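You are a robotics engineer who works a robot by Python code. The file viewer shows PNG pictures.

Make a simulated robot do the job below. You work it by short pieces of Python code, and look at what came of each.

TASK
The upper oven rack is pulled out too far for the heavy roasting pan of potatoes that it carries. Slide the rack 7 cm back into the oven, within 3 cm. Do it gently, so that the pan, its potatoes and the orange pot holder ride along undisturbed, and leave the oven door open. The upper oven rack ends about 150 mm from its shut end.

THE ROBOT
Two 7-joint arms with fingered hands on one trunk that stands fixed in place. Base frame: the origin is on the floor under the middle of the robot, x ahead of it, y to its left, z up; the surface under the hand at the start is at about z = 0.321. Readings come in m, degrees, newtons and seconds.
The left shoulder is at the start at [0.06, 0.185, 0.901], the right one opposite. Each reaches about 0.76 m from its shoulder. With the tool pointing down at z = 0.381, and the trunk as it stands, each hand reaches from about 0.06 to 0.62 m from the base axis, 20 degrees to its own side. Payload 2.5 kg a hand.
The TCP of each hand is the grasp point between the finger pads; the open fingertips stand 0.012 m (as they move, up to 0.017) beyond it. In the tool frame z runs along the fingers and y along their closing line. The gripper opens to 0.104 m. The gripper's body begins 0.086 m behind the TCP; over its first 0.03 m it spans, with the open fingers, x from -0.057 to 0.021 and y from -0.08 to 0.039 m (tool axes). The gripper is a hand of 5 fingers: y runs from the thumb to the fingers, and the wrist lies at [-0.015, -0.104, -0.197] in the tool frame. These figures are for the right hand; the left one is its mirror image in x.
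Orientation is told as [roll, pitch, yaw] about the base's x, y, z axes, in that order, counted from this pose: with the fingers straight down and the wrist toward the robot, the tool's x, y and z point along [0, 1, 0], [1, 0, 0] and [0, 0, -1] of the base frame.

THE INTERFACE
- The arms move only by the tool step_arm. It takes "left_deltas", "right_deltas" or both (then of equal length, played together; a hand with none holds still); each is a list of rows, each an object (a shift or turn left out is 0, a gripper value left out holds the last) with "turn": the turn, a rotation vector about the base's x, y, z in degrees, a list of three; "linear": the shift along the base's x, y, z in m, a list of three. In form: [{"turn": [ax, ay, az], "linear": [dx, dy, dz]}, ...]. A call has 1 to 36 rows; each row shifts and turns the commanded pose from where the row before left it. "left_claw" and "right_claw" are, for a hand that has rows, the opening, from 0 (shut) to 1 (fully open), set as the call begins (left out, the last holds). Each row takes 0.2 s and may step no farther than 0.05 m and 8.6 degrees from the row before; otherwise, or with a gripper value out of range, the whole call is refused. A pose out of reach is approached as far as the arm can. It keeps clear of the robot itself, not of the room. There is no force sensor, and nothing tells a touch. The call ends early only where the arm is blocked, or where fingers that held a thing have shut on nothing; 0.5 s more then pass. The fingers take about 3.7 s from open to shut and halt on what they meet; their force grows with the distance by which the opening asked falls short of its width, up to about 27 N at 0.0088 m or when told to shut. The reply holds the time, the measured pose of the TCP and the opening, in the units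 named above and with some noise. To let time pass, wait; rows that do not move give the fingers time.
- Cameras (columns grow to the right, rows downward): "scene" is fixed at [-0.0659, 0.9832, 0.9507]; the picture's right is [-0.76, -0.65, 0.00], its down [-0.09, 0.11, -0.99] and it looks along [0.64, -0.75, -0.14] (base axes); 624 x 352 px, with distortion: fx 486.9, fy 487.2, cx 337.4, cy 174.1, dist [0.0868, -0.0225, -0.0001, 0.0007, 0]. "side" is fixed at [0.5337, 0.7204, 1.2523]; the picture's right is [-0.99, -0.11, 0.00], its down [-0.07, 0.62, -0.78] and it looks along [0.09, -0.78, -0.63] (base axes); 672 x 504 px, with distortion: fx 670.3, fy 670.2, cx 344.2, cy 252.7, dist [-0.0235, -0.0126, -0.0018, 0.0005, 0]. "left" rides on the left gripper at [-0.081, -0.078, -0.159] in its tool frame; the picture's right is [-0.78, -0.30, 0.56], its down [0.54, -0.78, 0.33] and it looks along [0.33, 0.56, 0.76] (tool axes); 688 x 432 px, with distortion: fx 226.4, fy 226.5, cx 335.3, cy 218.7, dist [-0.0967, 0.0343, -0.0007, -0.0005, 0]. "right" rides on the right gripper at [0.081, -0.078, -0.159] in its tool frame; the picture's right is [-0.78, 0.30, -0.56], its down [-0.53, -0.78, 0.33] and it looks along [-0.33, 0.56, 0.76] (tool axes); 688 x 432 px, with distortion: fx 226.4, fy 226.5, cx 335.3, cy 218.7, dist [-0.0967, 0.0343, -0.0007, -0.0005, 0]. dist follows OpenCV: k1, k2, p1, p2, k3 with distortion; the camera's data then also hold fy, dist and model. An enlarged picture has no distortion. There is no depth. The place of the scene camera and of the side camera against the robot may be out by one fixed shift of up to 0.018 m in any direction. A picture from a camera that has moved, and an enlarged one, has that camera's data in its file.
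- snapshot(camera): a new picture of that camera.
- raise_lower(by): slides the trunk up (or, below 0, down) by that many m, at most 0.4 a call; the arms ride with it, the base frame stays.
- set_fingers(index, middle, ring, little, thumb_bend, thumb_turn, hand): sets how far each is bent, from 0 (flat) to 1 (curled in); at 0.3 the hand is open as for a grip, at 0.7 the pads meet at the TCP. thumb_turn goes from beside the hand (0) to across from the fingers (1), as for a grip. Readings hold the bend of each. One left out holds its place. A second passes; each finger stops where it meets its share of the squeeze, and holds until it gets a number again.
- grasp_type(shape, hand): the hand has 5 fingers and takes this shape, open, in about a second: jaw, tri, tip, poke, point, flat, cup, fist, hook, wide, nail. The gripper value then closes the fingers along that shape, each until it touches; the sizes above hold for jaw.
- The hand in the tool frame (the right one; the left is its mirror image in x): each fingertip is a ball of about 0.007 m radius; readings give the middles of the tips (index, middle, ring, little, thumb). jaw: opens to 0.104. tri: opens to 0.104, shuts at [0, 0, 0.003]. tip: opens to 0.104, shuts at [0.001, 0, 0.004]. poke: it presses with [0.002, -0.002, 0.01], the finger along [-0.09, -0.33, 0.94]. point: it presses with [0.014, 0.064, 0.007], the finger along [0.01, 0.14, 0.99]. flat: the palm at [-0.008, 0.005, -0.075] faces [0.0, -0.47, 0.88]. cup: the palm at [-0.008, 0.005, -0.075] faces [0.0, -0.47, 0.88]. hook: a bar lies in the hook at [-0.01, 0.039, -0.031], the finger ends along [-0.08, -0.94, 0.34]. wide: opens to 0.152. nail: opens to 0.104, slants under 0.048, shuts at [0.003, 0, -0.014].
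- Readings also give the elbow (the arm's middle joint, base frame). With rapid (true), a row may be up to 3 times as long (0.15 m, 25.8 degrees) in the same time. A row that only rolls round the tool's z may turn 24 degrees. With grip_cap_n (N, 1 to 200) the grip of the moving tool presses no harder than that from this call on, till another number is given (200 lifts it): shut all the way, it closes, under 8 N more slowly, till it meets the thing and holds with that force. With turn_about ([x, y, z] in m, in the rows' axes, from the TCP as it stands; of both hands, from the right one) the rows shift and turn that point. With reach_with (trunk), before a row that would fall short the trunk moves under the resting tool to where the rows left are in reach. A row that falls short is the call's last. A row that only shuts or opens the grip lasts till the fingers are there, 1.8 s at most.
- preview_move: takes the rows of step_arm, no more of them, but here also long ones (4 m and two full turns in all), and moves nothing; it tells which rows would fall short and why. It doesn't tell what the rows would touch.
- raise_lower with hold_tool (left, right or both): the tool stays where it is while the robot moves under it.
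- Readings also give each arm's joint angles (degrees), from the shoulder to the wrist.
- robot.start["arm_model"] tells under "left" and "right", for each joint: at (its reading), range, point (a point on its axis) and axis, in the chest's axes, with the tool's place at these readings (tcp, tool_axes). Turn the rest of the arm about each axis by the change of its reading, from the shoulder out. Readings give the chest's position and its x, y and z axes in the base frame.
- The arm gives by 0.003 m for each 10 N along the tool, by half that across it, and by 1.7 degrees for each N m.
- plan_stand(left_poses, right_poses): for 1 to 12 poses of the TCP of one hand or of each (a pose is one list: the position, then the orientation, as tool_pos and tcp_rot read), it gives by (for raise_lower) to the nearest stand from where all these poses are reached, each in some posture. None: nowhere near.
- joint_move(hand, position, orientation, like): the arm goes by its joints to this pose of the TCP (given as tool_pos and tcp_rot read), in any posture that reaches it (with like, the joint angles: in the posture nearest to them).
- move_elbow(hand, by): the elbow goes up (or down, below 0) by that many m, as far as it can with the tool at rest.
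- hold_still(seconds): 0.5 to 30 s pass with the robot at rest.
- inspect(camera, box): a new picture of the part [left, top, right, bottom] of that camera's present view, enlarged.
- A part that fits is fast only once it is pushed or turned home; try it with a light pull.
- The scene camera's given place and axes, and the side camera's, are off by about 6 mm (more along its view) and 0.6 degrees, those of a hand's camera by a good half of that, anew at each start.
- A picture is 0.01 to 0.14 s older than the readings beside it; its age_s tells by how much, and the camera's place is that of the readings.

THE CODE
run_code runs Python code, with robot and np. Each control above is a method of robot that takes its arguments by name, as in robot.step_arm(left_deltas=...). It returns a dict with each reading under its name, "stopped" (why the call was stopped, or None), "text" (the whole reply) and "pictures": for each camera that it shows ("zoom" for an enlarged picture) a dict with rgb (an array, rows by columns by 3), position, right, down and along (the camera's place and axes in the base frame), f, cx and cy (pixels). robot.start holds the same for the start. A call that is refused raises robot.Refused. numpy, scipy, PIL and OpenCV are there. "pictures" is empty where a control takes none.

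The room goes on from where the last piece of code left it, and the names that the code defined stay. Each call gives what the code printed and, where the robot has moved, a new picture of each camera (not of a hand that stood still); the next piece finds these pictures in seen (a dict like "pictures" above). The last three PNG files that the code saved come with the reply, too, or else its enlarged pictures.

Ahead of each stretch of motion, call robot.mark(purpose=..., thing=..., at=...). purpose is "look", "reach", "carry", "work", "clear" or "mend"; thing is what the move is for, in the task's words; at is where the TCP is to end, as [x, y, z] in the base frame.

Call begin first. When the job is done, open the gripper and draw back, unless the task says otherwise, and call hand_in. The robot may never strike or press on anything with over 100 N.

Request:
begin()

```text
The code runs in /workdir/runs/start0.
time: 0.0
left_tool_pos: [0.3993, 0.3513, 0.8627]
left_tcp_rot: [-0.1, 0.0, 0.0]
left_opening: 0.1033
left_shape: jaw
left_bend: [0.3, 0.3, 0.3, 0.3, 0.3, 0.97]
left_fingertips: [[-0.0072, 0.0581, 0.003], [0.0115, 0.059, 0.0035], [0.0277, 0.0596, 0.0001], [0.0429, 0.0567, -0.0197], [0.0004, -0.0585, 0.0021]]
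left_joint angles: [52.0, 73.1, -6.5, 110.3, 77.5, -103.9, 21.9]
left_elbow: [0.1349, 0.4432, 0.8692]
right_tool_pos: [0.5283, -0.0499, 0.8828]
right_tcp_rot: [-0.1, 0.0, 0.1]
right_opening: 0.1036
right_shape: jaw
right_bend: [0.3, 0.3, 0.3, 0.3, 0.3, 0.97]
right_fingertips: [[0.0059, 0.0581, 0.0031], [-0.0111, 0.0589, 0.0037], [-0.0292, 0.0597, 0.0002], [-0.0431, 0.0568, -0.0191], [0.0001, -0.0592, 0.0021]]
right_joint angles: [105.1, 22.8, -73.5, 83.0, -111.0, 94.8, -123.6]
right_elbow: [0.3069, -0.2713, 0.9747]
trunk travel left (down, up): [-0.296, 0.644]
chest position: [0.0006, -0.0003, 0.9001]
chest axes: [[1.0, -0.0002, 0.0], [0.0002, 1.0, 0.0], [0.0, 0.0, 1.0]]
at 0 s; pictures: scene, right, left, side
```

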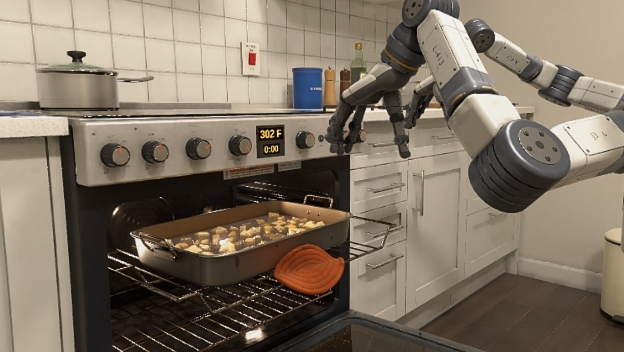

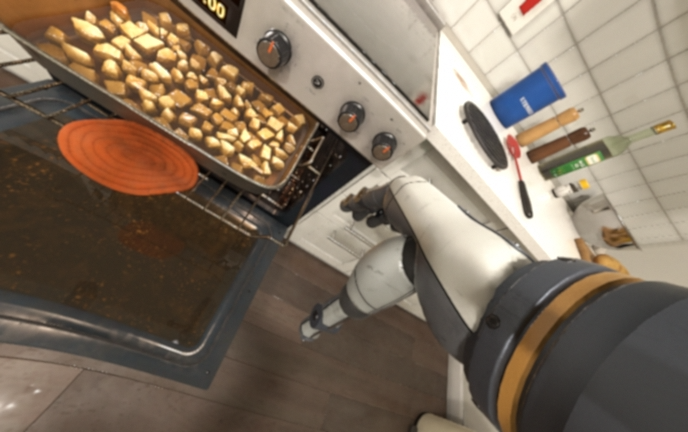

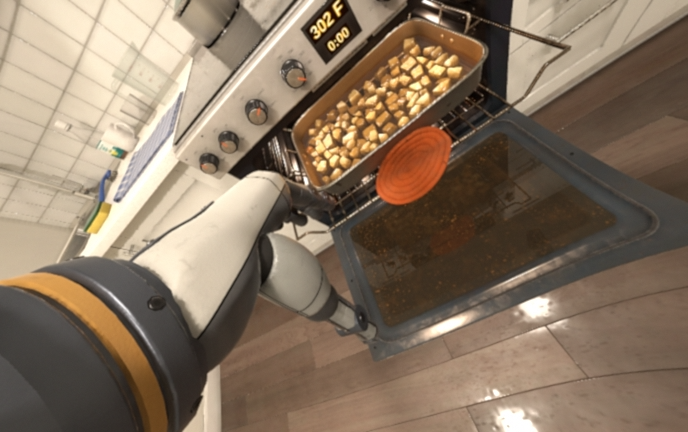

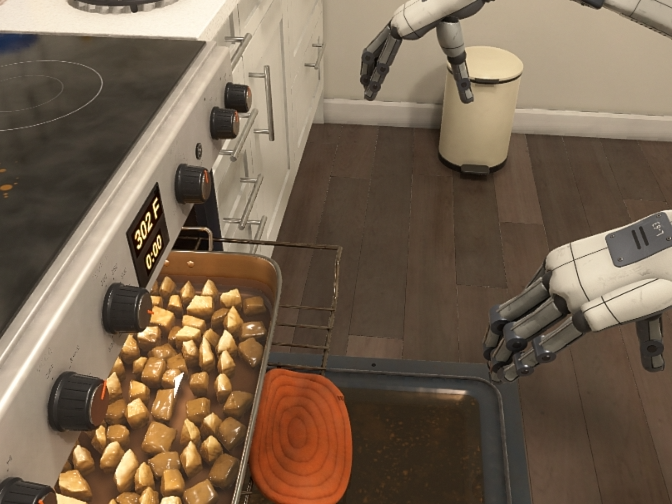

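```python
import cv2, pickle
from PIL import Image
print(robot.start.keys())
P0=robot.start['pictures']
for k,v in P0.items():
    print(k,{a:(b if a!='rgb' else b.shape) for a,b in v.items()})
z1=robot.inspect(camera='scene',box=[90,170,420,352])
z2=robot.inspect(camera='side',box=[160,210,480,504])
z3=robot.inspect(camera='left',box=[270,0,590,260])
print(robot.start['arm_model'])
```

```text
dict_keys(['stopped', 'text', 'time', 'left_tool_pos', 'left_tcp_rot', 'left_opening', 'left_shape', 'left_bend', 'left_fingertips', 'left_joint angles', 'left_elbow', 'right_tool_pos', 'right_tcp_rot', 'right_opening', 'right_shape', 'right_bend', 'right_fingertips', 'right_joint angles', 'right_elbow', 'trunk travel left (down, up)', 'chest position', 'chest axes', 'pictures', 'arm_model'])
scene {'position': array([-0.0659,  0.9832,  0.9507]), 'right': array([-0.7615, -0.6482,  0.    ]), 'down': array([-0.0924,  0.1085, -0.9898]), 'along': array([ 0.6416, -0.7537, -0.1425]), 'f': 486.9, 'cx': 337.4, 'cy': 174.1, 'fy': 487.2, 'dist': array([ 0.0868, -0.0225, -0.0001,  0.0007,  0.    ]), 'model': 'radial', 'age_s': 0.04, 'rgb': (352, 624, 3)}
right {'position': array([0.4514, 0.0297, 1.0421]), 'right': array([ 0.2952, -0.7766,  0.5565]), 'down': array([-0.7764, -0.5344, -0.3339]), 'along': array([ 0.5568, -0.3335, -0.7608]), 'f': 226.4, 'cx': 335.3, 'cy': 218.7, 'fy': 226.5, 'dist': array([-0.0967,  0.0343, -0.0007, -0.0005,  0.    ]), 'model': 'radial', 'age_s': 0.029, 'rgb': (432, 688, 3)}
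left {'position': array([0.3201, 0.2699, 1.0205]), 'right': array([-0.2972, -0.7758, -0.5566]), 'down': array([-0.7768,  0.5354, -0.3315]), 'along': array([ 0.5552,  0.3339, -0.7618]), 'f': 226.4, 'cx': 335.3, 'cy': 218.7, 'fy': 226.5, 'dist': array([-0.0967,  0.0343, -0.0007, -0.0005,  0.    ]), 'model': 'radial', 'age_s': 0.048, 'rgb': (432, 688, 3)}
side {'position': array([0.5337, 0.7204, 1.2523]), 'right': array([-0.9938, -0.1113,  0.    ]), 'down': array([-0.0696,  0.6215, -0.7803]), 'along': array([ 0.0869, -0.7755, -0.6254]), 'f': 670.3, 'cx': 344.2, 'cy': 252.7, 'fy': 670.2, 'dist': array([-0.0235, -0.0126, -0.0018,  0.0005,  0.    ]), 'model': 'radial', 'age_s': 0.066, 'rgb': (504, 672, 3)}
{'left': {'at': [51.98, 73.12, -6.46, 110.25, 77.53, -103.92, 21.9], 'range': [[-66.0, 170.0], [-23.0, 147.0], [-147.0, 147.0], [2.0, 144.0], [-164.0, 164.0], [-115.0, 115.0], [-172.0, 172.0]], 'point': [[0.06, 0.1262, 0.0], [0.06, 0.185, 0.0], [0.0785, 0.2625, -0.0145], [0.1357, 0.4427, -0.034], [0.1926, 0.4303, 0.0287], [0.2942, 0.3664, 0.1585], [0.3273, 0.3663, 0.1146]], 'axis': [[0.0, -1.0, 0.0], [0.616, 0.0, 0.7878], [-0.2288, -0.9569, 0.1789], [0.6797, -0.2885, -0.6743], [-0.5746, 0.3619, -0.7341], [-0.2983, -0.9278, -0.2239], [-0.6015, 0.0007, 0.7989]], 'slides': [False, False, False, False, False, False, False], 'tcp': [0.3986, 0.3512, -0.0388], 'tool_axes': [[0.0005, 1.0, -0.0005], [1.0, -0.0005, -0.0004], [-0.0004, -0.0005, -1.0]]}, 'right': {'at': [105.11, 22.78, -73.47, 83.01, -110.97, 94.76, -123.56], 'range': [[-66.0, 170.0], [-23.0, 147.0], [-147.0, 147.0], [2.0, 144.0], [-164.0, 164.0], [-115.0, 115.0], [-172.0, 172.0]], 'point': [[0.06, -0.1262, 0.0], [0.06, -0.185, 0.0], [0.1321, -0.2164, 0.0195], [0.306, -0.2719, 0.0723], [0.3555, -0.2126, 0.1093], [0.4245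, -0.0658, 0.1796], [0.4576, -0.0658, 0.1357]], 'axis': [[0.0, -1.0, 0.0], [0.2606, 0.0, -0.9654], [0.8901, -0.3872, 0.2403], [-0.3562, -0.2624, 0.8968], [0.3903, 0.8302, 0.398], [-0.6653, 0.5532, -0.5014], [0.6018, -0.0001, -0.7987]], 'slides': [False, False, False, False, False, False, False], 'tcp': [0.5289, -0.0509, -0.0176], 'tool_axes': [[0.0004, 1.0, 0.0001], [1.0, -0.0004, 0.0], [0.0, 0.0001, -1.0]]}}
at 0 s; pictures: 002_zoom.png, 003_zoom.png, 004_zoom.png
```

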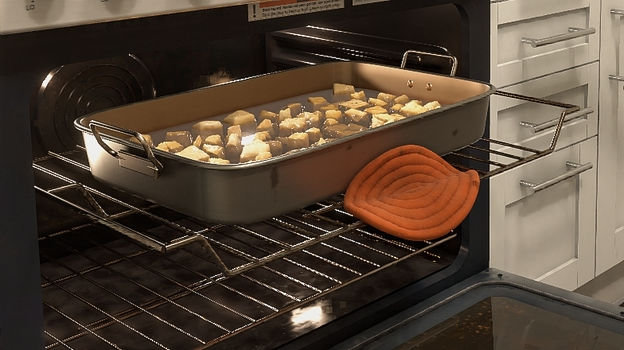

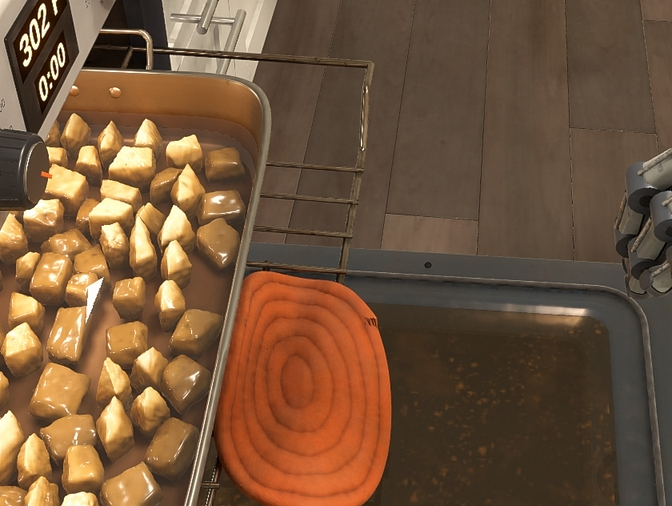

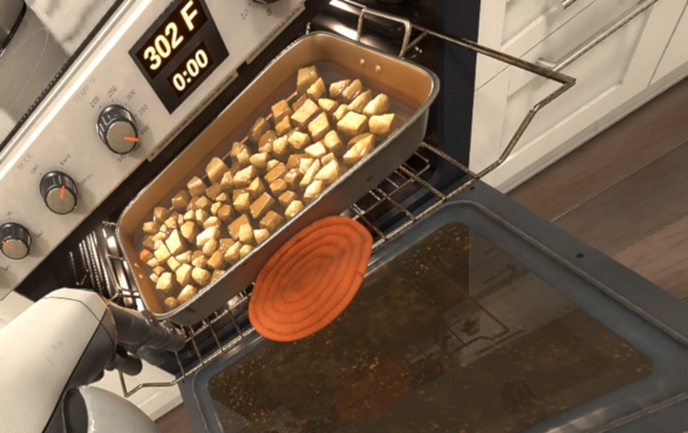

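```python
Z={}
def zoom(name,cam,box):
    r=robot.inspect(camera=cam,box=box); Z[name]=r['pictures']['zoom']; 
    print(name,{a:(b if a!='rgb' else b.shape) for a,b in Z[name].items()})
    return Z[name]
zoom('sc_r','scene',[310,200,420,275])
zoom('sc_l','scene',[130,260,290,350])
zoom('si','side',[250,225,380,400])
```

```text
sc_r {'position': array([-0.0659,  0.9832,  0.9507]), 'right': array([-0.7615, -0.6482,  0.    ]), 'down': array([-0.0924,  0.1085, -0.9898]), 'along': array([ 0.6416, -0.7537, -0.1425]), 'f': 2284.4, 'cx': 183.0, 'cy': -121.2, 'age_s': 0.04, 'rgb': (350, 624, 3)}
sc_l {'position': array([-0.0659,  0.9832,  0.9507]), 'right': array([-0.7615, -0.6482,  0.    ]), 'down': array([-0.0924,  0.1085, -0.9898]), 'along': array([ 0.6416, -0.7537, -0.1425]), 'f': 1907.6, 'cx': 803.7, 'cy': -331.0, 'age_s': 0.04, 'rgb': (350, 624, 3)}
si {'position': array([0.5337, 0.7204, 1.2523]), 'right': array([-0.9938, -0.1113,  0.    ]), 'down': array([-0.0696,  0.6215, -0.7803]), 'along': array([ 0.0869, -0.7755, -0.6254]), 'f': 1931.8, 'cx': 420.4, 'cy': 79.7, 'age_s': 0.066, 'rgb': (506, 672, 3)}
at 0 s; pictures: 005_zoom.png, 006_zoom.png, 007_zoom.png
```

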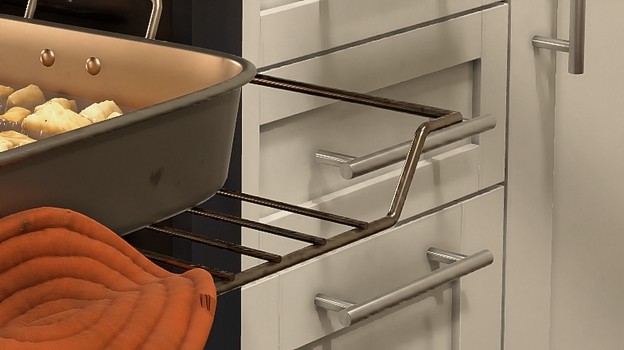

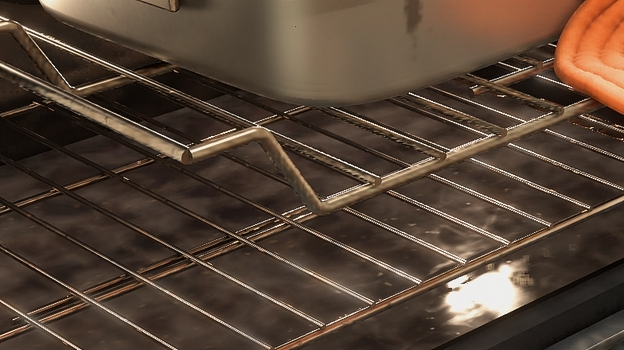

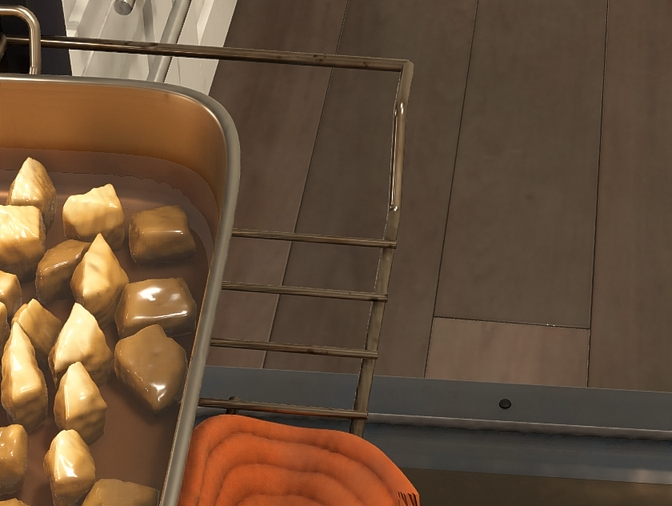

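```python
zoom('l_r','left',[430,20,590,150])
zoom('l_l','left',[270,160,410,260])
zoom('r_r','right',[170,140,330,260])
```

```text
l_r {'position': array([0.3201, 0.2699, 1.0205]), 'right': array([-0.2972, -0.7758, -0.5566]), 'down': array([-0.7768,  0.5354, -0.3315]), 'along': array([ 0.5552,  0.3339, -0.7618]), 'f': 689.7, 'cx': -220.6, 'cy': 647.4, 'age_s': 0.048, 'rgb': (433, 688, 3)}
l_l {'position': array([0.3201, 0.2699, 1.0205]), 'right': array([-0.2972, -0.7758, -0.5566]), 'down': array([-0.7768,  0.5354, -0.3315]), 'along': array([ 0.5552,  0.3339, -0.7618]), 'f': 966.5, 'cx': 323.1, 'cy': 254.4, 'age_s': 0.048, 'rgb': (433, 688, 3)}
r_r {'position': array([0.4514, 0.0297, 1.0421]), 'right': array([ 0.2952, -0.7766,  0.5565]), 'down': array([-0.7764, -0.5344, -0.3339]), 'along': array([ 0.5568, -0.3335, -0.7608]), 'f': 777.2, 'cx': 651.7, 'cy': 284.0, 'age_s': 0.029, 'rgb': (433, 688, 3)}
at 0 s; pictures: 008_zoom.png, 009_zoom.png, 010_zoom.png
```

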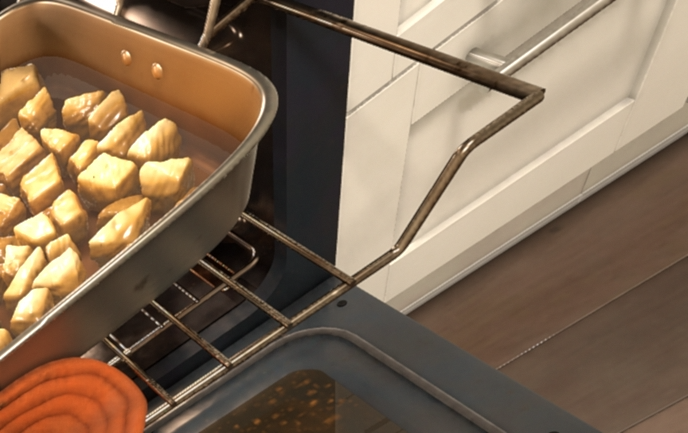

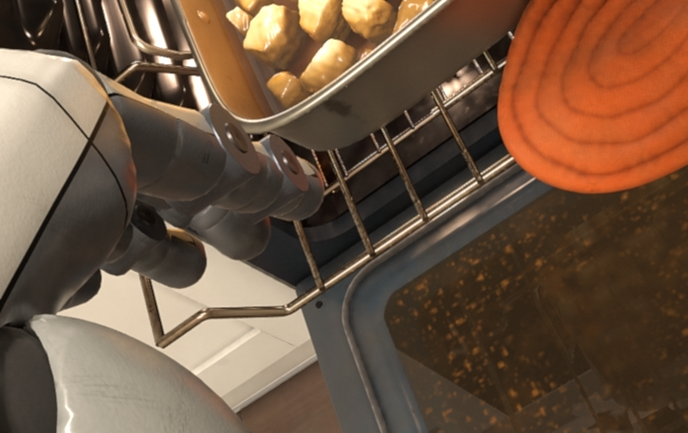

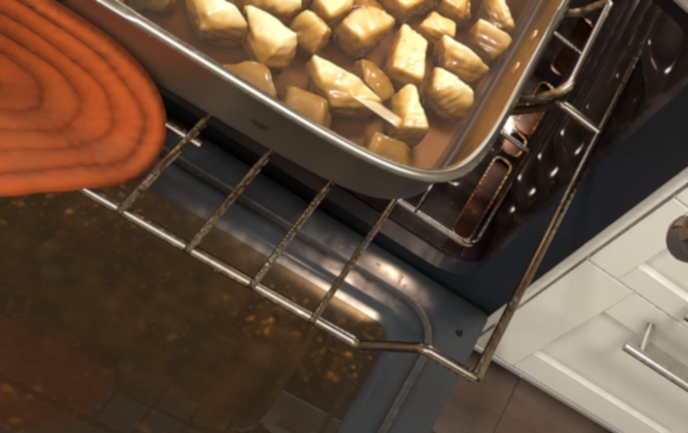

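```python
def ray(p,uv):
    u,v=uv
    if 'dist' in p:
        K=np.array([[p['f'],0,p['cx']],[0,p.get('fy',p['f']),p['cy']],[0,0,1]])
        x,y=cv2.undistortPoints(np.array([[[u,v]]],float),K,np.array(p['dist'],float))[0,0]
    else:
        x,y=(u-p['cx'])/p['f'],(v-p['cy'])/p['f']
    d=np.array(p['right'])*x+np.array(p['down'])*y+np.array(p['along'])
    return np.array(p['position']),d/np.linalg.norm(d)
def proj(p,X):
    d=np.atleast_2d(X)-np.array(p['position'])
    c=np.stack([d@p['right'],d@p['down'],d@p['along']],1)
    K=np.array([[p['f'],0,p['cx']],[0,p.get('fy',p['f']),p['cy']],[0,0,1]])
    return cv2.projectPoints(c,np.zeros(3),np.zeros(3),K,np.array(p.get('dist',[0]*5),float))[0][:,0]
def tri(obs):
    A=np.zeros((3,3));b=np.zeros(3);R=[]
    for p,uv in obs:
        o,d=ray(Z[p] if isinstance(p,str) else p,uv);M=np.eye(3)-np.outer(d,d);A+=M;b+=M@o;R.append((o,M))
    X=np.linalg.solve(A,b)
    return X.round(4),[round(float(np.linalg.norm(M@(X-o))),4) for o,M in R]
pts={
'Rcorner':[('sc_r',(458,117)),('si',(408,66)),('l_r',(540,95)),('r_r',(477,377))],
'Rbend_up':[('sc_r',(424,128)),('si',(401,105)),('l_r',(467,146)),('r_r',(423,349))],
'Rbend_lo':[('sc_r',(393,219)),('si',(394,212)),('l_r',(399,250)),('r_r',(358,344))],
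'Rw1':[('sc_r',(364,227)),('si',(390,245)),('l_r',(352,282)),('r_r',(315,318))],
'Rw2':[('sc_r',(322,243)),('si',(381,298)),('l_r',(288,324)),('r_r',(252,285))],
'Rw3':[('sc_r',(278,260)),('si',(371,354)),('l_r',(229,363)),('r_r',(189,247))],
'Rw4':[('sc_r',(231,278)),('si',(361,415)),('l_r',(173,402)),('r_r',(122,209))],
'Lcorner':[('sc_l',(187,156)),('l_l',(162,342))],
'Lbend_up':[('sc_l',(261,133)),('l_l',(207,313))],
'Lbend_lo':[('sc_l',(320,208)),('l_l',(289,310))],
'Lw1':[('sc_l',(376,182)),('l_l',(321,286))],
'Lw2':[('sc_l',(443,156)),('l_l',(371,253))],
'Lw3':[('sc_l',(503,132)),('l_l',(424,218))],
'Lw4':[('sc_l',(560,110)),('l_l',(480,180))],
}
T={}
for k,o in pts.items():
    T[k],e=tri(o);print(k,T[k],e)
for k in ['Rcorner','Rw1','Rw4']:
    print(k,tri(pts[k][2:]),tri(pts[k][:2]))
```

```text
Rcorner [ 0.6261 -0.0676  0.6303] [0.0056, 0.0043, 0.0058, 0.0026]
Rbend_up [ 0.6252 -0.0333  0.631 ] [0.0053, 0.004, 0.0055, 0.0018]
Rbend_lo [ 0.6262 -0.0055  0.5849] [0.006, 0.0051, 0.0056, 0.0027]
Rw1 [0.6252 0.0223 0.5873] [0.0056, 0.0044, 0.0063, 0.0032]
Rw2 [0.6249 0.0599 0.5875] [0.0056, 0.0043, 0.0054, 0.0026]
Rw3 [0.6255 0.0966 0.5873] [0.0053, 0.0043, 0.0053, 0.003]
Rw4 [0.6257 0.1336 0.5866] [0.0058, 0.0043, 0.0056, 0.0035]
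Lcorner [0.628  0.5638 0.6271] [0.0064, 0.0064]
Lbend_up [0.6266 0.5283 0.6269] [0.0064, 0.0064]
Lbend_lo [0.626  0.4998 0.5833] [0.0062, 0.0062]
Lw1 [0.6232 0.4716 0.588 ] [0.0053, 0.0053]
Lw2 [0.6214 0.4342 0.5895] [0.005, 0.005]
Lw3 [0.6207 0.3971 0.5902] [0.0053, 0.0053]
Lw4 [0.6206 0.3596 0.5905] [0.0053, 0.0053]
Rcorner (array([ 0.6305, -0.0733,  0.6188]), [0.0028, 0.0028]) (array([ 0.6252, -0.0607,  0.635 ]), [0.0039, 0.0039])
Rw1 (array([0.6294, 0.0188, 0.5755]), [0.0035, 0.0035]) (array([0.6239, 0.0295, 0.5929]), [0.0038, 0.0038])
Rw4 (array([0.6299, 0.1323, 0.5753]), [0.003, 0.003]) (array([0.6234, 0.1413, 0.5932]), [0.0033, 0.0033])
at 0 s; pictures: none, as the robot has not moved
```

```python
Z['a']=z1['pictures']['zoom'];Z['b']=z2['pictures']['zoom'];Z['c']=z3['pictures']['zoom']
def onplane(p,uv,ax,val):
    o,d=ray(Z[p] if isinstance(p,str) else p,uv);return (o+d*(val-o[ax])/d[ax]).round(4)
print('rivets',tri([('sc_r',(93,66)),('l_r',(157,70)),('b',(115,92))]))
print('holder left edge',[onplane('l_l',uv,2,0.59) for uv in [(498,110),(510,155),(550,186),(600,193),(680,170)]])
print('holder side',[onplane('b',uv,2,0.595) for uv in [(270,272),(340,285),(380,330),(391,410),(370,490)]])
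print('pan rim',[onplane('b',uv,2,0.675) for uv in [(268,120),(245,260),(200,480)]],[onplane('l_l',uv,2,0.665) for uv in [(255,128),(440,10)]])
print('side rail dir',onplane('si',(408,66),2,0.633),onplane('si',(50,43),2,0.633))
print('knob',tri([(P0['side'],(147,308)),(P0['left'],(296,78)),(P0['scene'],(203,149))]))
for pit in (-28,-35,-45):
    r=robot.plan_stand(left_poses=[[0.58,0.415,0.54,0,pit,0],[0.705,0.415,0.54,0,pit,0]]);print(pit,r['text'])
    r=robot.plan_stand(right_poses=[[0.58,0.075,0.54,0,pit,0],[0.705,0.075,0.54,0,pit,0]]);print(pit,r['text'])
zoom('sc_h','scene',[310,55,470,170])
zoom('si_h','side',[470,200,672,400])
zoom('si_hr','side',[345,0,505,120])
```

```text
rivets (array([0.8314, 0.0099, 0.642 ]), [0.0062, 0.007, 0.004])
holder left edge [array([0.6471, 0.33  , 0.59  ]), array([0.6178, 0.3363, 0.59  ]), array([0.5878, 0.3263, 0.59  ]), array([0.5685, 0.307 , 0.59  ]), array([0.5556, 0.2702, 0.59  ])]
holder side [array([0.6791, 0.1533, 0.595 ]), array([0.6249, 0.16  , 0.595 ]), array([0.5906, 0.1984, 0.595 ]), array([0.5759, 0.2642, 0.595 ]), array([0.583 , 0.3244, 0.595 ])]
pan rim [array([0.6912, 0.0715, 0.675 ]), array([0.68  , 0.2138, 0.675 ]), array([0.6721, 0.3771, 0.675 ])] [array([0.6748, 0.4366, 0.665 ]), array([0.6615, 0.3198, 0.665 ])]
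side rail dir [ 0.6274 -0.0581  0.633 ] [ 0.8165 -0.0565  0.633 ]
knob (array([0.7766, 0.3453, 0.8501]), [0.0359, 0.0264, 0.0543])
-28 by: None
-28 by: None
-35 by: None
-35 by: None
-45 by: None
-45 by: None
sc_h {'position': array([-0.0659,  0.9832,  0.9507]), 'right': array([-0.7615, -0.6482,  0.    ]), 'down': array([-0.0924,  0.1085, -0.9898]), 'along': array([ 0.6416, -0.7537, -0.1425]), 'f': 1492.2, 'cx': 152.1, 'cy': 362.7, 'age_s': 0.04, 'rgb': (350, 624, 3)}
si_h {'position': array([0.5337, 0.7204, 1.2523]), 'right': array([-0.9938, -0.1113,  0.    ]), 'down': array([-0.0696,  0.6215, -0.7803]), 'along': array([ 0.0869, -0.7755, -0.6254]), 'f': 1681.0, 'cx': -206.3, 'cy': 132.1, 'age_s': 0.066, 'rgb': (506, 672, 3)}
si_hr {'position': array([0.5337, 0.7204, 1.2523]), 'right': array([-0.9938, -0.1113,  0.    ]), 'down': array([-0.0696,  0.6215, -0.7803]), 'along': array([ 0.0869, -0.7755, -0.6254]), 'f': 2804.9, 'cx': -3.2, 'cy': 1060.6, 'age_s': 0.066, 'rgb': (506, 672, 3)}
at 0 s; pictures: scene, side, 017_zoom.png, 018_zoom.png, 019_zoom.png
```

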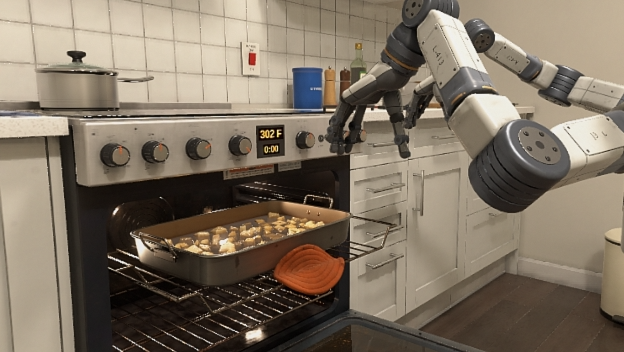

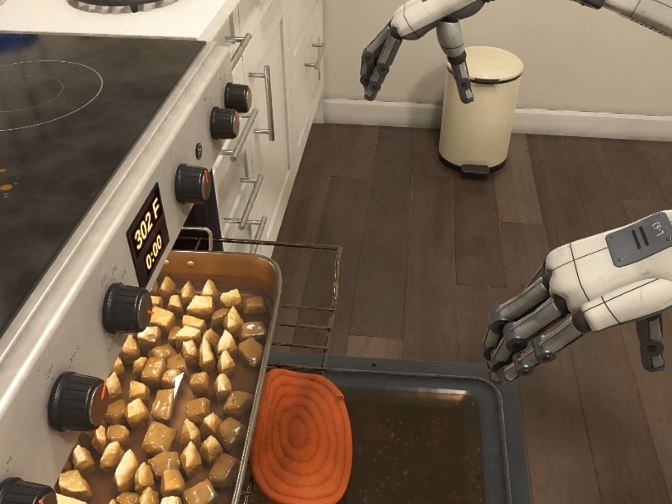

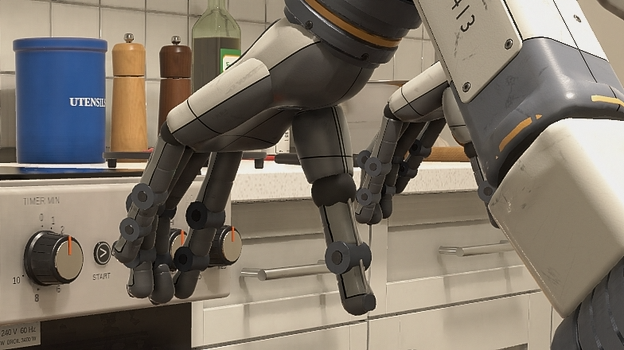

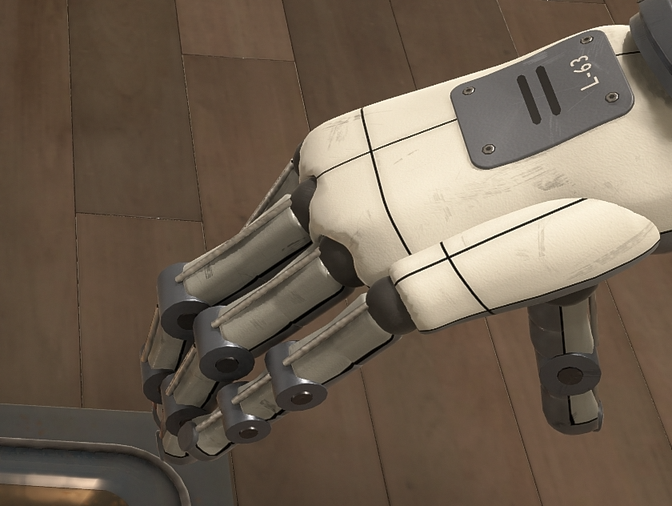

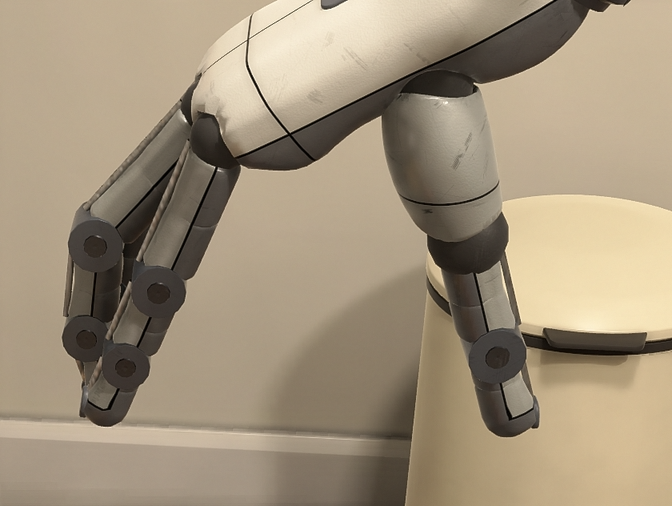

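```python
from scipy.spatial.transform import Rotation as Rot
R0=np.array([[0,1,0],[1,0,0],[0,0,-1.]]).T
def Rof(rpy): return Rot.from_euler('xyz',rpy,degrees=True).as_matrix()@R0
cpt=np.array([0.0,0.028,-0.04])
for pit in (-20,-28,-38):
  for yaw in (0,8,15,22):
    R=Rof([0,pit,yaw])
    ps=[list(np.array([x,0.395,0.585])-R@cpt)+[0,pit,yaw] for x in (0.58,0.70)]
    w=np.array(ps[1][:3])+R@np.array([0.015,-0.104,-0.197])
    r=robot.plan_stand(left_poses=[[float(a) for a in p] for p in ps])
    print(pit,yaw,np.round(ps[1][:3],3),w.round(3),round(np.linalg.norm(w-[0.06,0.185,0.75]),3),r['text'])
print('knob',tri([(P0['side'],(104,403)),(P0['left'],(296,78)),(P0['scene'],(245,146))]),tri([(P0['side'],(147,308)),(P0['left'],(296,78)),(P0['scene'],(245,146))]))
s=robot.start
for h,ims in (('left',['sc_h','si_h']),('right',['sc_h','si_hr'])):
    tips=np.array(s[h+'_tool_pos'])+np.array(s[h+'_fingertips'])@Rof(s[h+'_tcp_rot']).T
    for im in ims: print(h,im,proj(Z[im],tips).round(0).tolist())
```

```text
-20 0 [0.687 0.395 0.538] [0.522 0.41  0.687] 0.518 by: None
-20 8 [0.687 0.393 0.538] [0.522 0.385 0.687] 0.507 by: -0.2
-20 15 [0.688 0.392 0.538] [0.524 0.363 0.687] 0.501 by: -0.2
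-20 22 [0.688 0.39  0.538] [0.53  0.342 0.687] 0.499 by: -0.2
-28 0 [0.694 0.395 0.537] [0.51  0.41  0.662] 0.511 by: -0.2
-28 8 [0.694 0.394 0.537] [0.51  0.383 0.662] 0.499 by: -0.2
-28 15 [0.694 0.393 0.537] [0.512 0.36  0.662] 0.493 by: -0.2
-28 22 [0.694 0.393 0.537] [0.518 0.338 0.662] 0.491 by: -0.2
-38 0 [0.703 0.395 0.536] [0.499 0.41  0.627] 0.509 by: -0.2
-38 8 [0.703 0.395 0.536] [0.499 0.382 0.627] 0.497 by: -0.2
-38 15 [0.702 0.396 0.536] [0.502 0.358 0.627] 0.49 by: -0.2
-38 22 [0.702 0.396 0.536] [0.508 0.334 0.627] 0.488 by: -0.2
knob (array([0.7621, 0.3466, 0.8372]), [0.0537, 0.0254, 0.0348]) (array([0.7495, 0.3219, 0.8549]), [0.0003, 0.0079, 0.0081])
left sc_h [[180.0, 313.0], [158.0, 317.0], [137.0, 313.0], [122.0, 279.0], [350.0, 329.0]]
left si_h [[167.0, 378.0], [167.0, 424.0], [170.0, 457.0], [193.0, 454.0], [555.0, 426.0]]
right sc_h [[362.0, 237.0], [372.0, 237.0], [383.0, 231.0], [396.0, 207.0], [498.0, 241.0]]
right si_hr [[107.0, 426.0], [109.0, 402.0], [111.0, 365.0], [126.0, 287.0], [507.0, 433.0]]
at 0 s; pictures: scene, side
```

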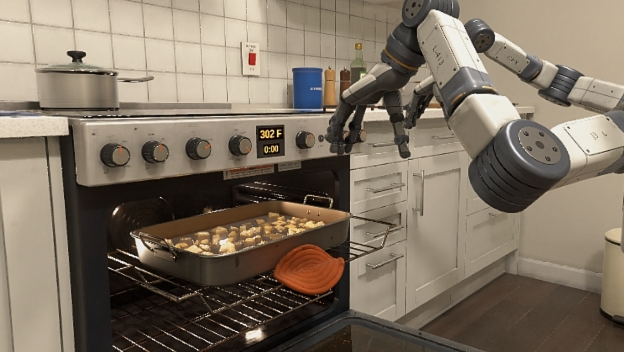

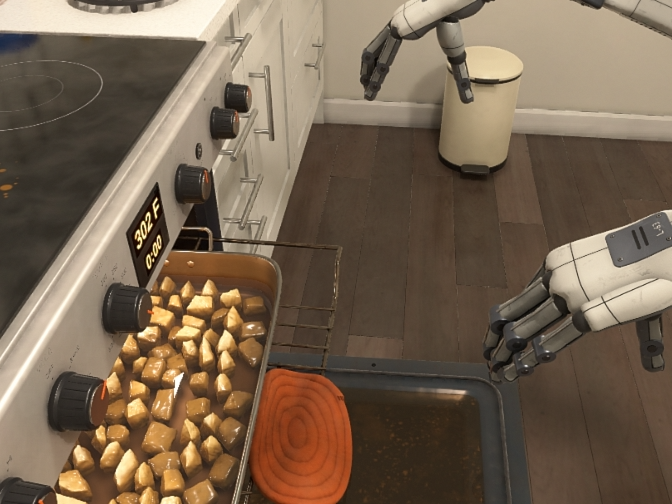

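```python
from scipy.optimize import least_squares
camof={'sc':'scene','si':'side','l':'left','r':'right'}
cams=['scene','side','left','right']
def corr(p,c):
    q=dict(p);R=Rot.from_rotvec(c[:3]).as_matrix()
    for k in('right','down','along'): q[k]=R@np.array(p[k])
    q['position']=np.array(p['position'])+c[3:];return q
def tipsof(s,h): return np.array(s[h+'_tool_pos'])+np.array(s[h+'_fingertips'])@Rof(s[h+'_tcp_rot']).T
tl,tr=tipsof(s,'left'),tipsof(s,'right')
known=[('sc_h',tl[4],(358,302)),('sc_h',tl[1],(162,292)),('sc_h',tl[2],(140,286)),('sc_h',tr[0],(364,213)),('sc_h',tr[1],(374,214)),
('si_h',tl[4],(571,411)),('si_h',tl[3],(207,438)),('si_h',tl[2],(182,443)),('si_hr',tr[0],(106,404)),('si_hr',tr[4],(508,411))]
names=list(pts)
def res(x):
    C=dict(zip(cams,x[:24].reshape(4,6)));X=x[24:].reshape(-1,3);r=[]
    for c in cams:
        k=1 if c in('scene','side') else 0.55
        r+=list(C[c][:3]/np.radians(0.5*k))+list(C[c][3:]/(0.008 if k==1 else 0.003))
    for n,Xi in zip(names,X):
        for im,uv in pts[n]:
            r+=list((proj(corr(Z[im],C[camof[im.split('_')[0]]]),Xi)[0]-uv)/2.0)
    for im,Xi,uv in known:
        r+=list((proj(corr(Z[im],C[camof[im.split('_')[0]]]),Xi)[0]-uv)/3.0)
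    return np.array(r)
sol=least_squares(res,np.r_[np.zeros(24),np.concatenate([T[n] for n in names])])
C=dict(zip(cams,sol.x[:24].reshape(4,6)));TB=dict(zip(names,sol.x[24:].reshape(-1,3)))
print(sol.cost,len(sol.fun))
for c in cams: print(c,np.degrees(C[c][:3]).round(2),C[c][3:].round(4))
for n in names: print(n,TB[n].round(4))
print('holder edge',[onplane(corr(Z['l_l'],C['left']),uv,2,0.585) for uv in [(498,110),(510,155),(550,186),(600,193),(680,170)]])
```

```text
7.5700556048152245 128
scene [ 0.33  0.35 -0.15] [ 0.0054  0.0004 -0.0079]
side [-0.04 -0.12 -0.34] [ 0.0035 -0.0016 -0.0083]
left [ 0.28 -0.06 -0.05] [0.0009 0.0009 0.0002]
right [-0.03  0.19  0.06] [-0.0022 -0.0001 -0.001 ]
Rcorner [ 0.6295 -0.0724  0.6165]
Rbend_up [ 0.6284 -0.037   0.6178]
Rbend_lo [ 0.6291 -0.0084  0.5715]
Rw1 [0.628  0.02   0.5744]
Rw2 [0.6275 0.0585 0.5751]
Rw3 [0.6278 0.0959 0.5754]
Rw4 [0.6279 0.1335 0.5752]
Lcorner [0.6309 0.5684 0.6184]
Lbend_up [0.6299 0.5328 0.6177]
Lbend_lo [0.6296 0.5043 0.5733]
Lw1 [0.627  0.4758 0.5773]
Lw2 [0.6256 0.4379 0.5781]
Lw3 [0.6256 0.4004 0.5781]
Lw4 [0.6261 0.3622 0.5776]
holder edge [array([0.653 , 0.3335, 0.585 ]), array([0.6233, 0.3399, 0.585 ]), array([0.5928, 0.3298, 0.585 ]), array([0.5732, 0.3102, 0.585 ]), array([0.56  , 0.2729, 0.585 ])]
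at 0 s; pictures: none, as the robot has not moved
```

```python
robot.mark(purpose='reach',thing='upper oven rack',at=[0.59,0.405,0.53])
r=robot.raise_lower(by=-0.2);print(r['text'])
r=robot.grasp_type(shape='fist',hand='left');print(r['text'])
zoom('sc_f','scene',[310,160,470,280])
zoom('si_f','side',[450,280,640,430])
```

```text
time: 3.0
left_tool_pos: [0.3983, 0.3509, 0.6624]
left_tcp_rot: [-0.2, 0.0, -0.1]
left_opening: 0.1033
left_shape: jaw
left_bend: [0.3, 0.3, 0.3, 0.3, 0.3, 0.97]
left_fingertips: [[-0.0072, 0.0581, 0.003], [0.0115, 0.059, 0.0035], [0.0277, 0.0596, 0.0001], [0.0429, 0.0567, -0.0197], [0.0004, -0.0585, 0.0021]]
left_joint angles: [51.0, 73.0, -5.6, 110.4, 77.3, -103.8, 21.8]
left_elbow: [0.1344, 0.446, 0.6677]
right_tool_pos: [0.5286, -0.0506, 0.684]
right_tcp_rot: [-0.1, 0.0, 0.1]
right_opening: 0.1036
right_shape: jaw
right_bend: [0.3, 0.3, 0.3, 0.3, 0.3, 0.97]
right_fingertips: [[0.0059, 0.0581, 0.0031], [-0.0111, 0.0589, 0.0037], [-0.0292, 0.0597, 0.0002], [-0.0431, 0.0568, -0.0191], [0.0001, -0.0592, 0.0021]]
right_joint angles: [105.1, 22.9, -73.6, 83.2, -110.9, 94.6, -123.4]
right_elbow: [0.3076, -0.273, 0.7755]
trunk travel left (down, up): [-0.096, 0.844]
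chest position: [-0.0004, -0.0008, 0.7024]
chest axes: [[1.0, 0.0, 0.0], [0.0, 1.0, 0.0], [0.0, 0.0, 1.0]]
time: 4.6
left_tool_pos: [0.3981, 0.351, 0.6621]
left_tcp_rot: [-0.1, 0.0, 0.0]
left_opening: 0.0
left_shape: fist
left_bend: [0.99, 0.99, 0.97, 0.97, 0.88, 0.65]
left_fingertips: [[-0.0059, -0.0059, -0.057], [0.0097, -0.0067, -0.0543], [0.0249, -0.0097, -0.0591], [0.0388, -0.011, -0.0634], [-0.0203, 0.022, -0.0203]]
left_joint angles: [50.9, 73.0, -5.6, 110.5, 77.3, -103.8, 21.8]
left_elbow: [0.1344, 0.446, 0.6677]
right_tool_pos: [0.5295, -0.051, 0.6838]
right_tcp_rot: [-0.1, 0.0, 0.1]
right_opening: 0.1036
right_shape: jaw
right_bend: [0.3, 0.3, 0.3, 0.3, 0.3, 0.97]
right_fingertips: [[0.0059, 0.0581, 0.0031], [-0.0111, 0.0589, 0.0037], [-0.0292, 0.0597, 0.0002], [-0.0431, 0.0568, -0.0191], [0.0001, -0.0592, 0.0021]]
right_joint angles: [105.0, 22.9, -73.7, 83.3, -111.0, 94.6, -123.4]
right_elbow: [0.3051, -0.2695, 0.7739]
trunk travel left (down, up): [-0.096, 0.844]
chest position: [-0.0004, -0.0008, 0.7023]
chest axes: [[1.0, 0.0, 0.0], [0.0, 1.0, 0.0], [0.0, 0.0, 1.0]]
sc_f {'position': array([-0.0659,  0.9832,  0.9507]), 'right': array([-0.7615, -0.6482,  0.    ]), 'down': array([-0.0924,  0.1085, -0.9898]), 'along': array([ 0.6416, -0.7537, -0.1425]), 'f': 1427.3, 'cx': 159.0, 'cy': 41.1, 'age_s': 0.041, 'rgb': (350, 624, 3)}
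si_f {'position': array([0.5337, 0.7204, 1.2523]), 'right': array([-0.9938, -0.1113,  0.    ]), 'down': array([-0.0696,  0.6215, -0.7803]), 'along': array([ 0.0869, -0.7755, -0.6254]), 'f': 2234.5, 'cx': -337.3, 'cy': -91.3, 'age_s': 0.066, 'rgb': (506, 672, 3)}
at 5 s; pictures: scene, right, left, side, 036_zoom.png, 037_zoom.png
```

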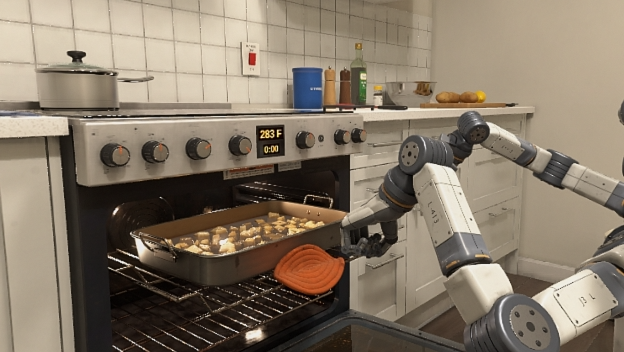

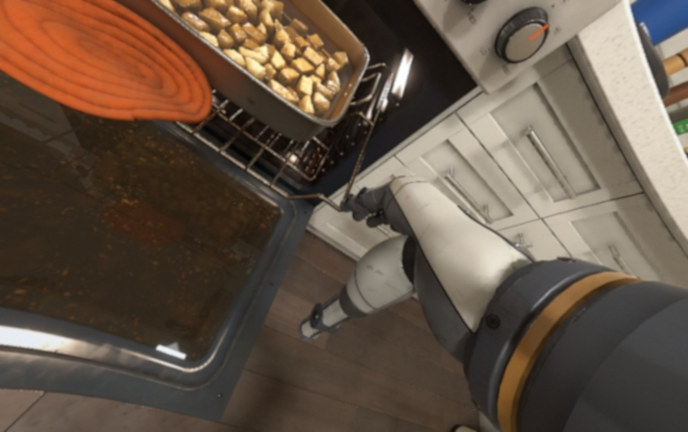

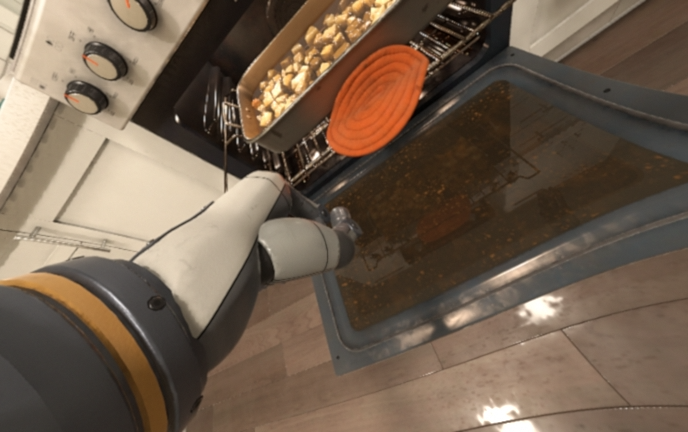

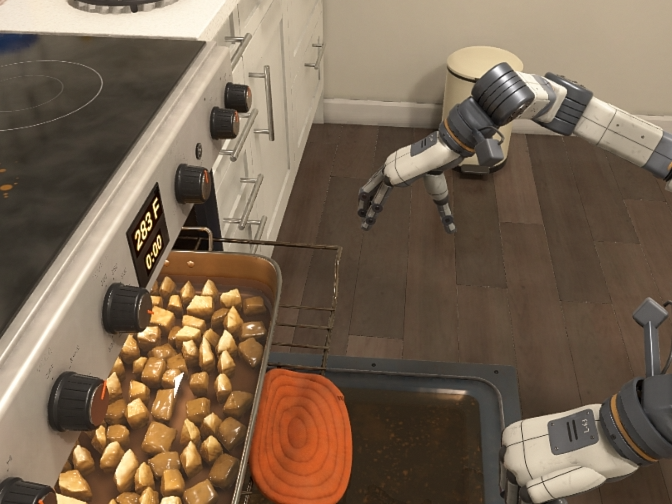

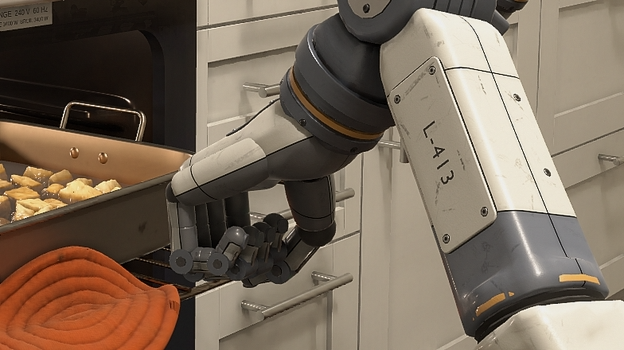

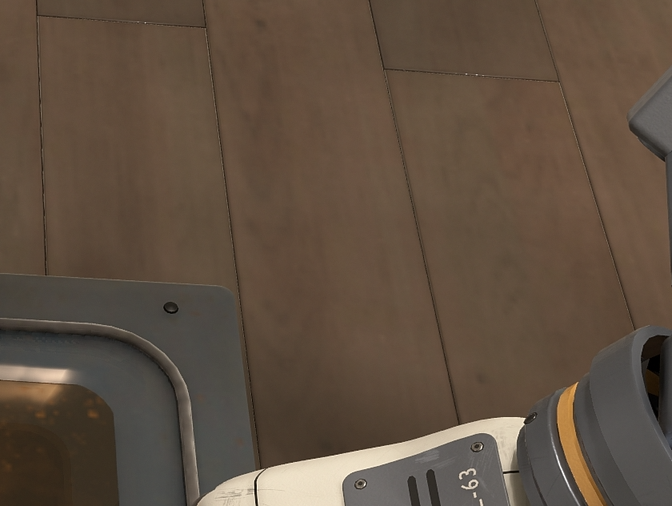

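```python
zoom('sc_f','scene',[325,205,425,270])
zoom('si_f','side',[480,400,620,504])
zoom('l_f','left',[210,110,390,270])
Rl=Rof(r['left_tcp_rot']);pl=np.array(r['left_tool_pos'])
q=corr(Z['sc_f'],C['scene'])
print(proj(q,tipsof(r,'left')).round())
# open-hand joints from the start pictures (right hand seen side-on)
q2=corr(Z['si_hr'],C['side']);pr=np.array(s['right_tool_pos'])
for n,uv,xx in [('iMCP',(212,142),0.010),('iPIP',(158,291),0.016),('iDIP',(125,367),0.014),('mMCP',(200,110),-0.008),('mPIP',(96,246),-0.002),('mDIP',(87,339),-0.003)]:
    print(n,(Rof(s['right_tcp_rot']).T@(onplane(q2,uv,1,pr[1]+xx)-pr)).round(4))
```

```text
sc_f {'position': array([-0.0659,  0.9832,  0.9507]), 'right': array([-0.7615, -0.6482,  0.    ]), 'down': array([-0.0924,  0.1085, -0.9898]), 'along': array([ 0.6416, -0.7537, -0.1425]), 'f': 2633.1, 'cx': 109.4, 'cy': -166.4, 'age_s': 0.041, 'rgb': (350, 624, 3)}
si_f {'position': array([0.5337, 0.7204, 1.2523]), 'right': array([-0.9938, -0.1113,  0.    ]), 'down': array([-0.0696,  0.6215, -0.7803]), 'along': array([ 0.0869, -0.7755, -0.6254]), 'f': 3166.6, 'cx': -643.4, 'cy': -696.8, 'age_s': 0.066, 'rgb': (506, 672, 3)}
l_f {'position': array([0.3201, 0.2702, 0.8205]), 'right': array([-0.2964, -0.7761, -0.5566]), 'down': array([-0.7759,  0.5356, -0.3335]), 'along': array([ 0.557 ,  0.333 , -0.7609]), 'f': 588.9, 'cx': 441.0, 'cy': 295.1, 'age_s': 0.048, 'rgb': (433, 688, 3)}
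[[328. 173.]
 [300. 193.]
 [278. 191.]
 [253. 188.]
 [282. 259.]]
iMCP [ 0.0098  0.0307 -0.0777]
iPIP [ 0.0159  0.0437 -0.0369]
iDIP [ 0.0139  0.0525 -0.0127]
mMCP [-0.0082  0.0349 -0.0799]
mPIP [-0.0022  0.0627 -0.0419]
mDIP [-0.0031  0.0649 -0.0131]
at 5 s; pictures: 039_zoom.png, 040_zoom.png, 041_zoom.png
```

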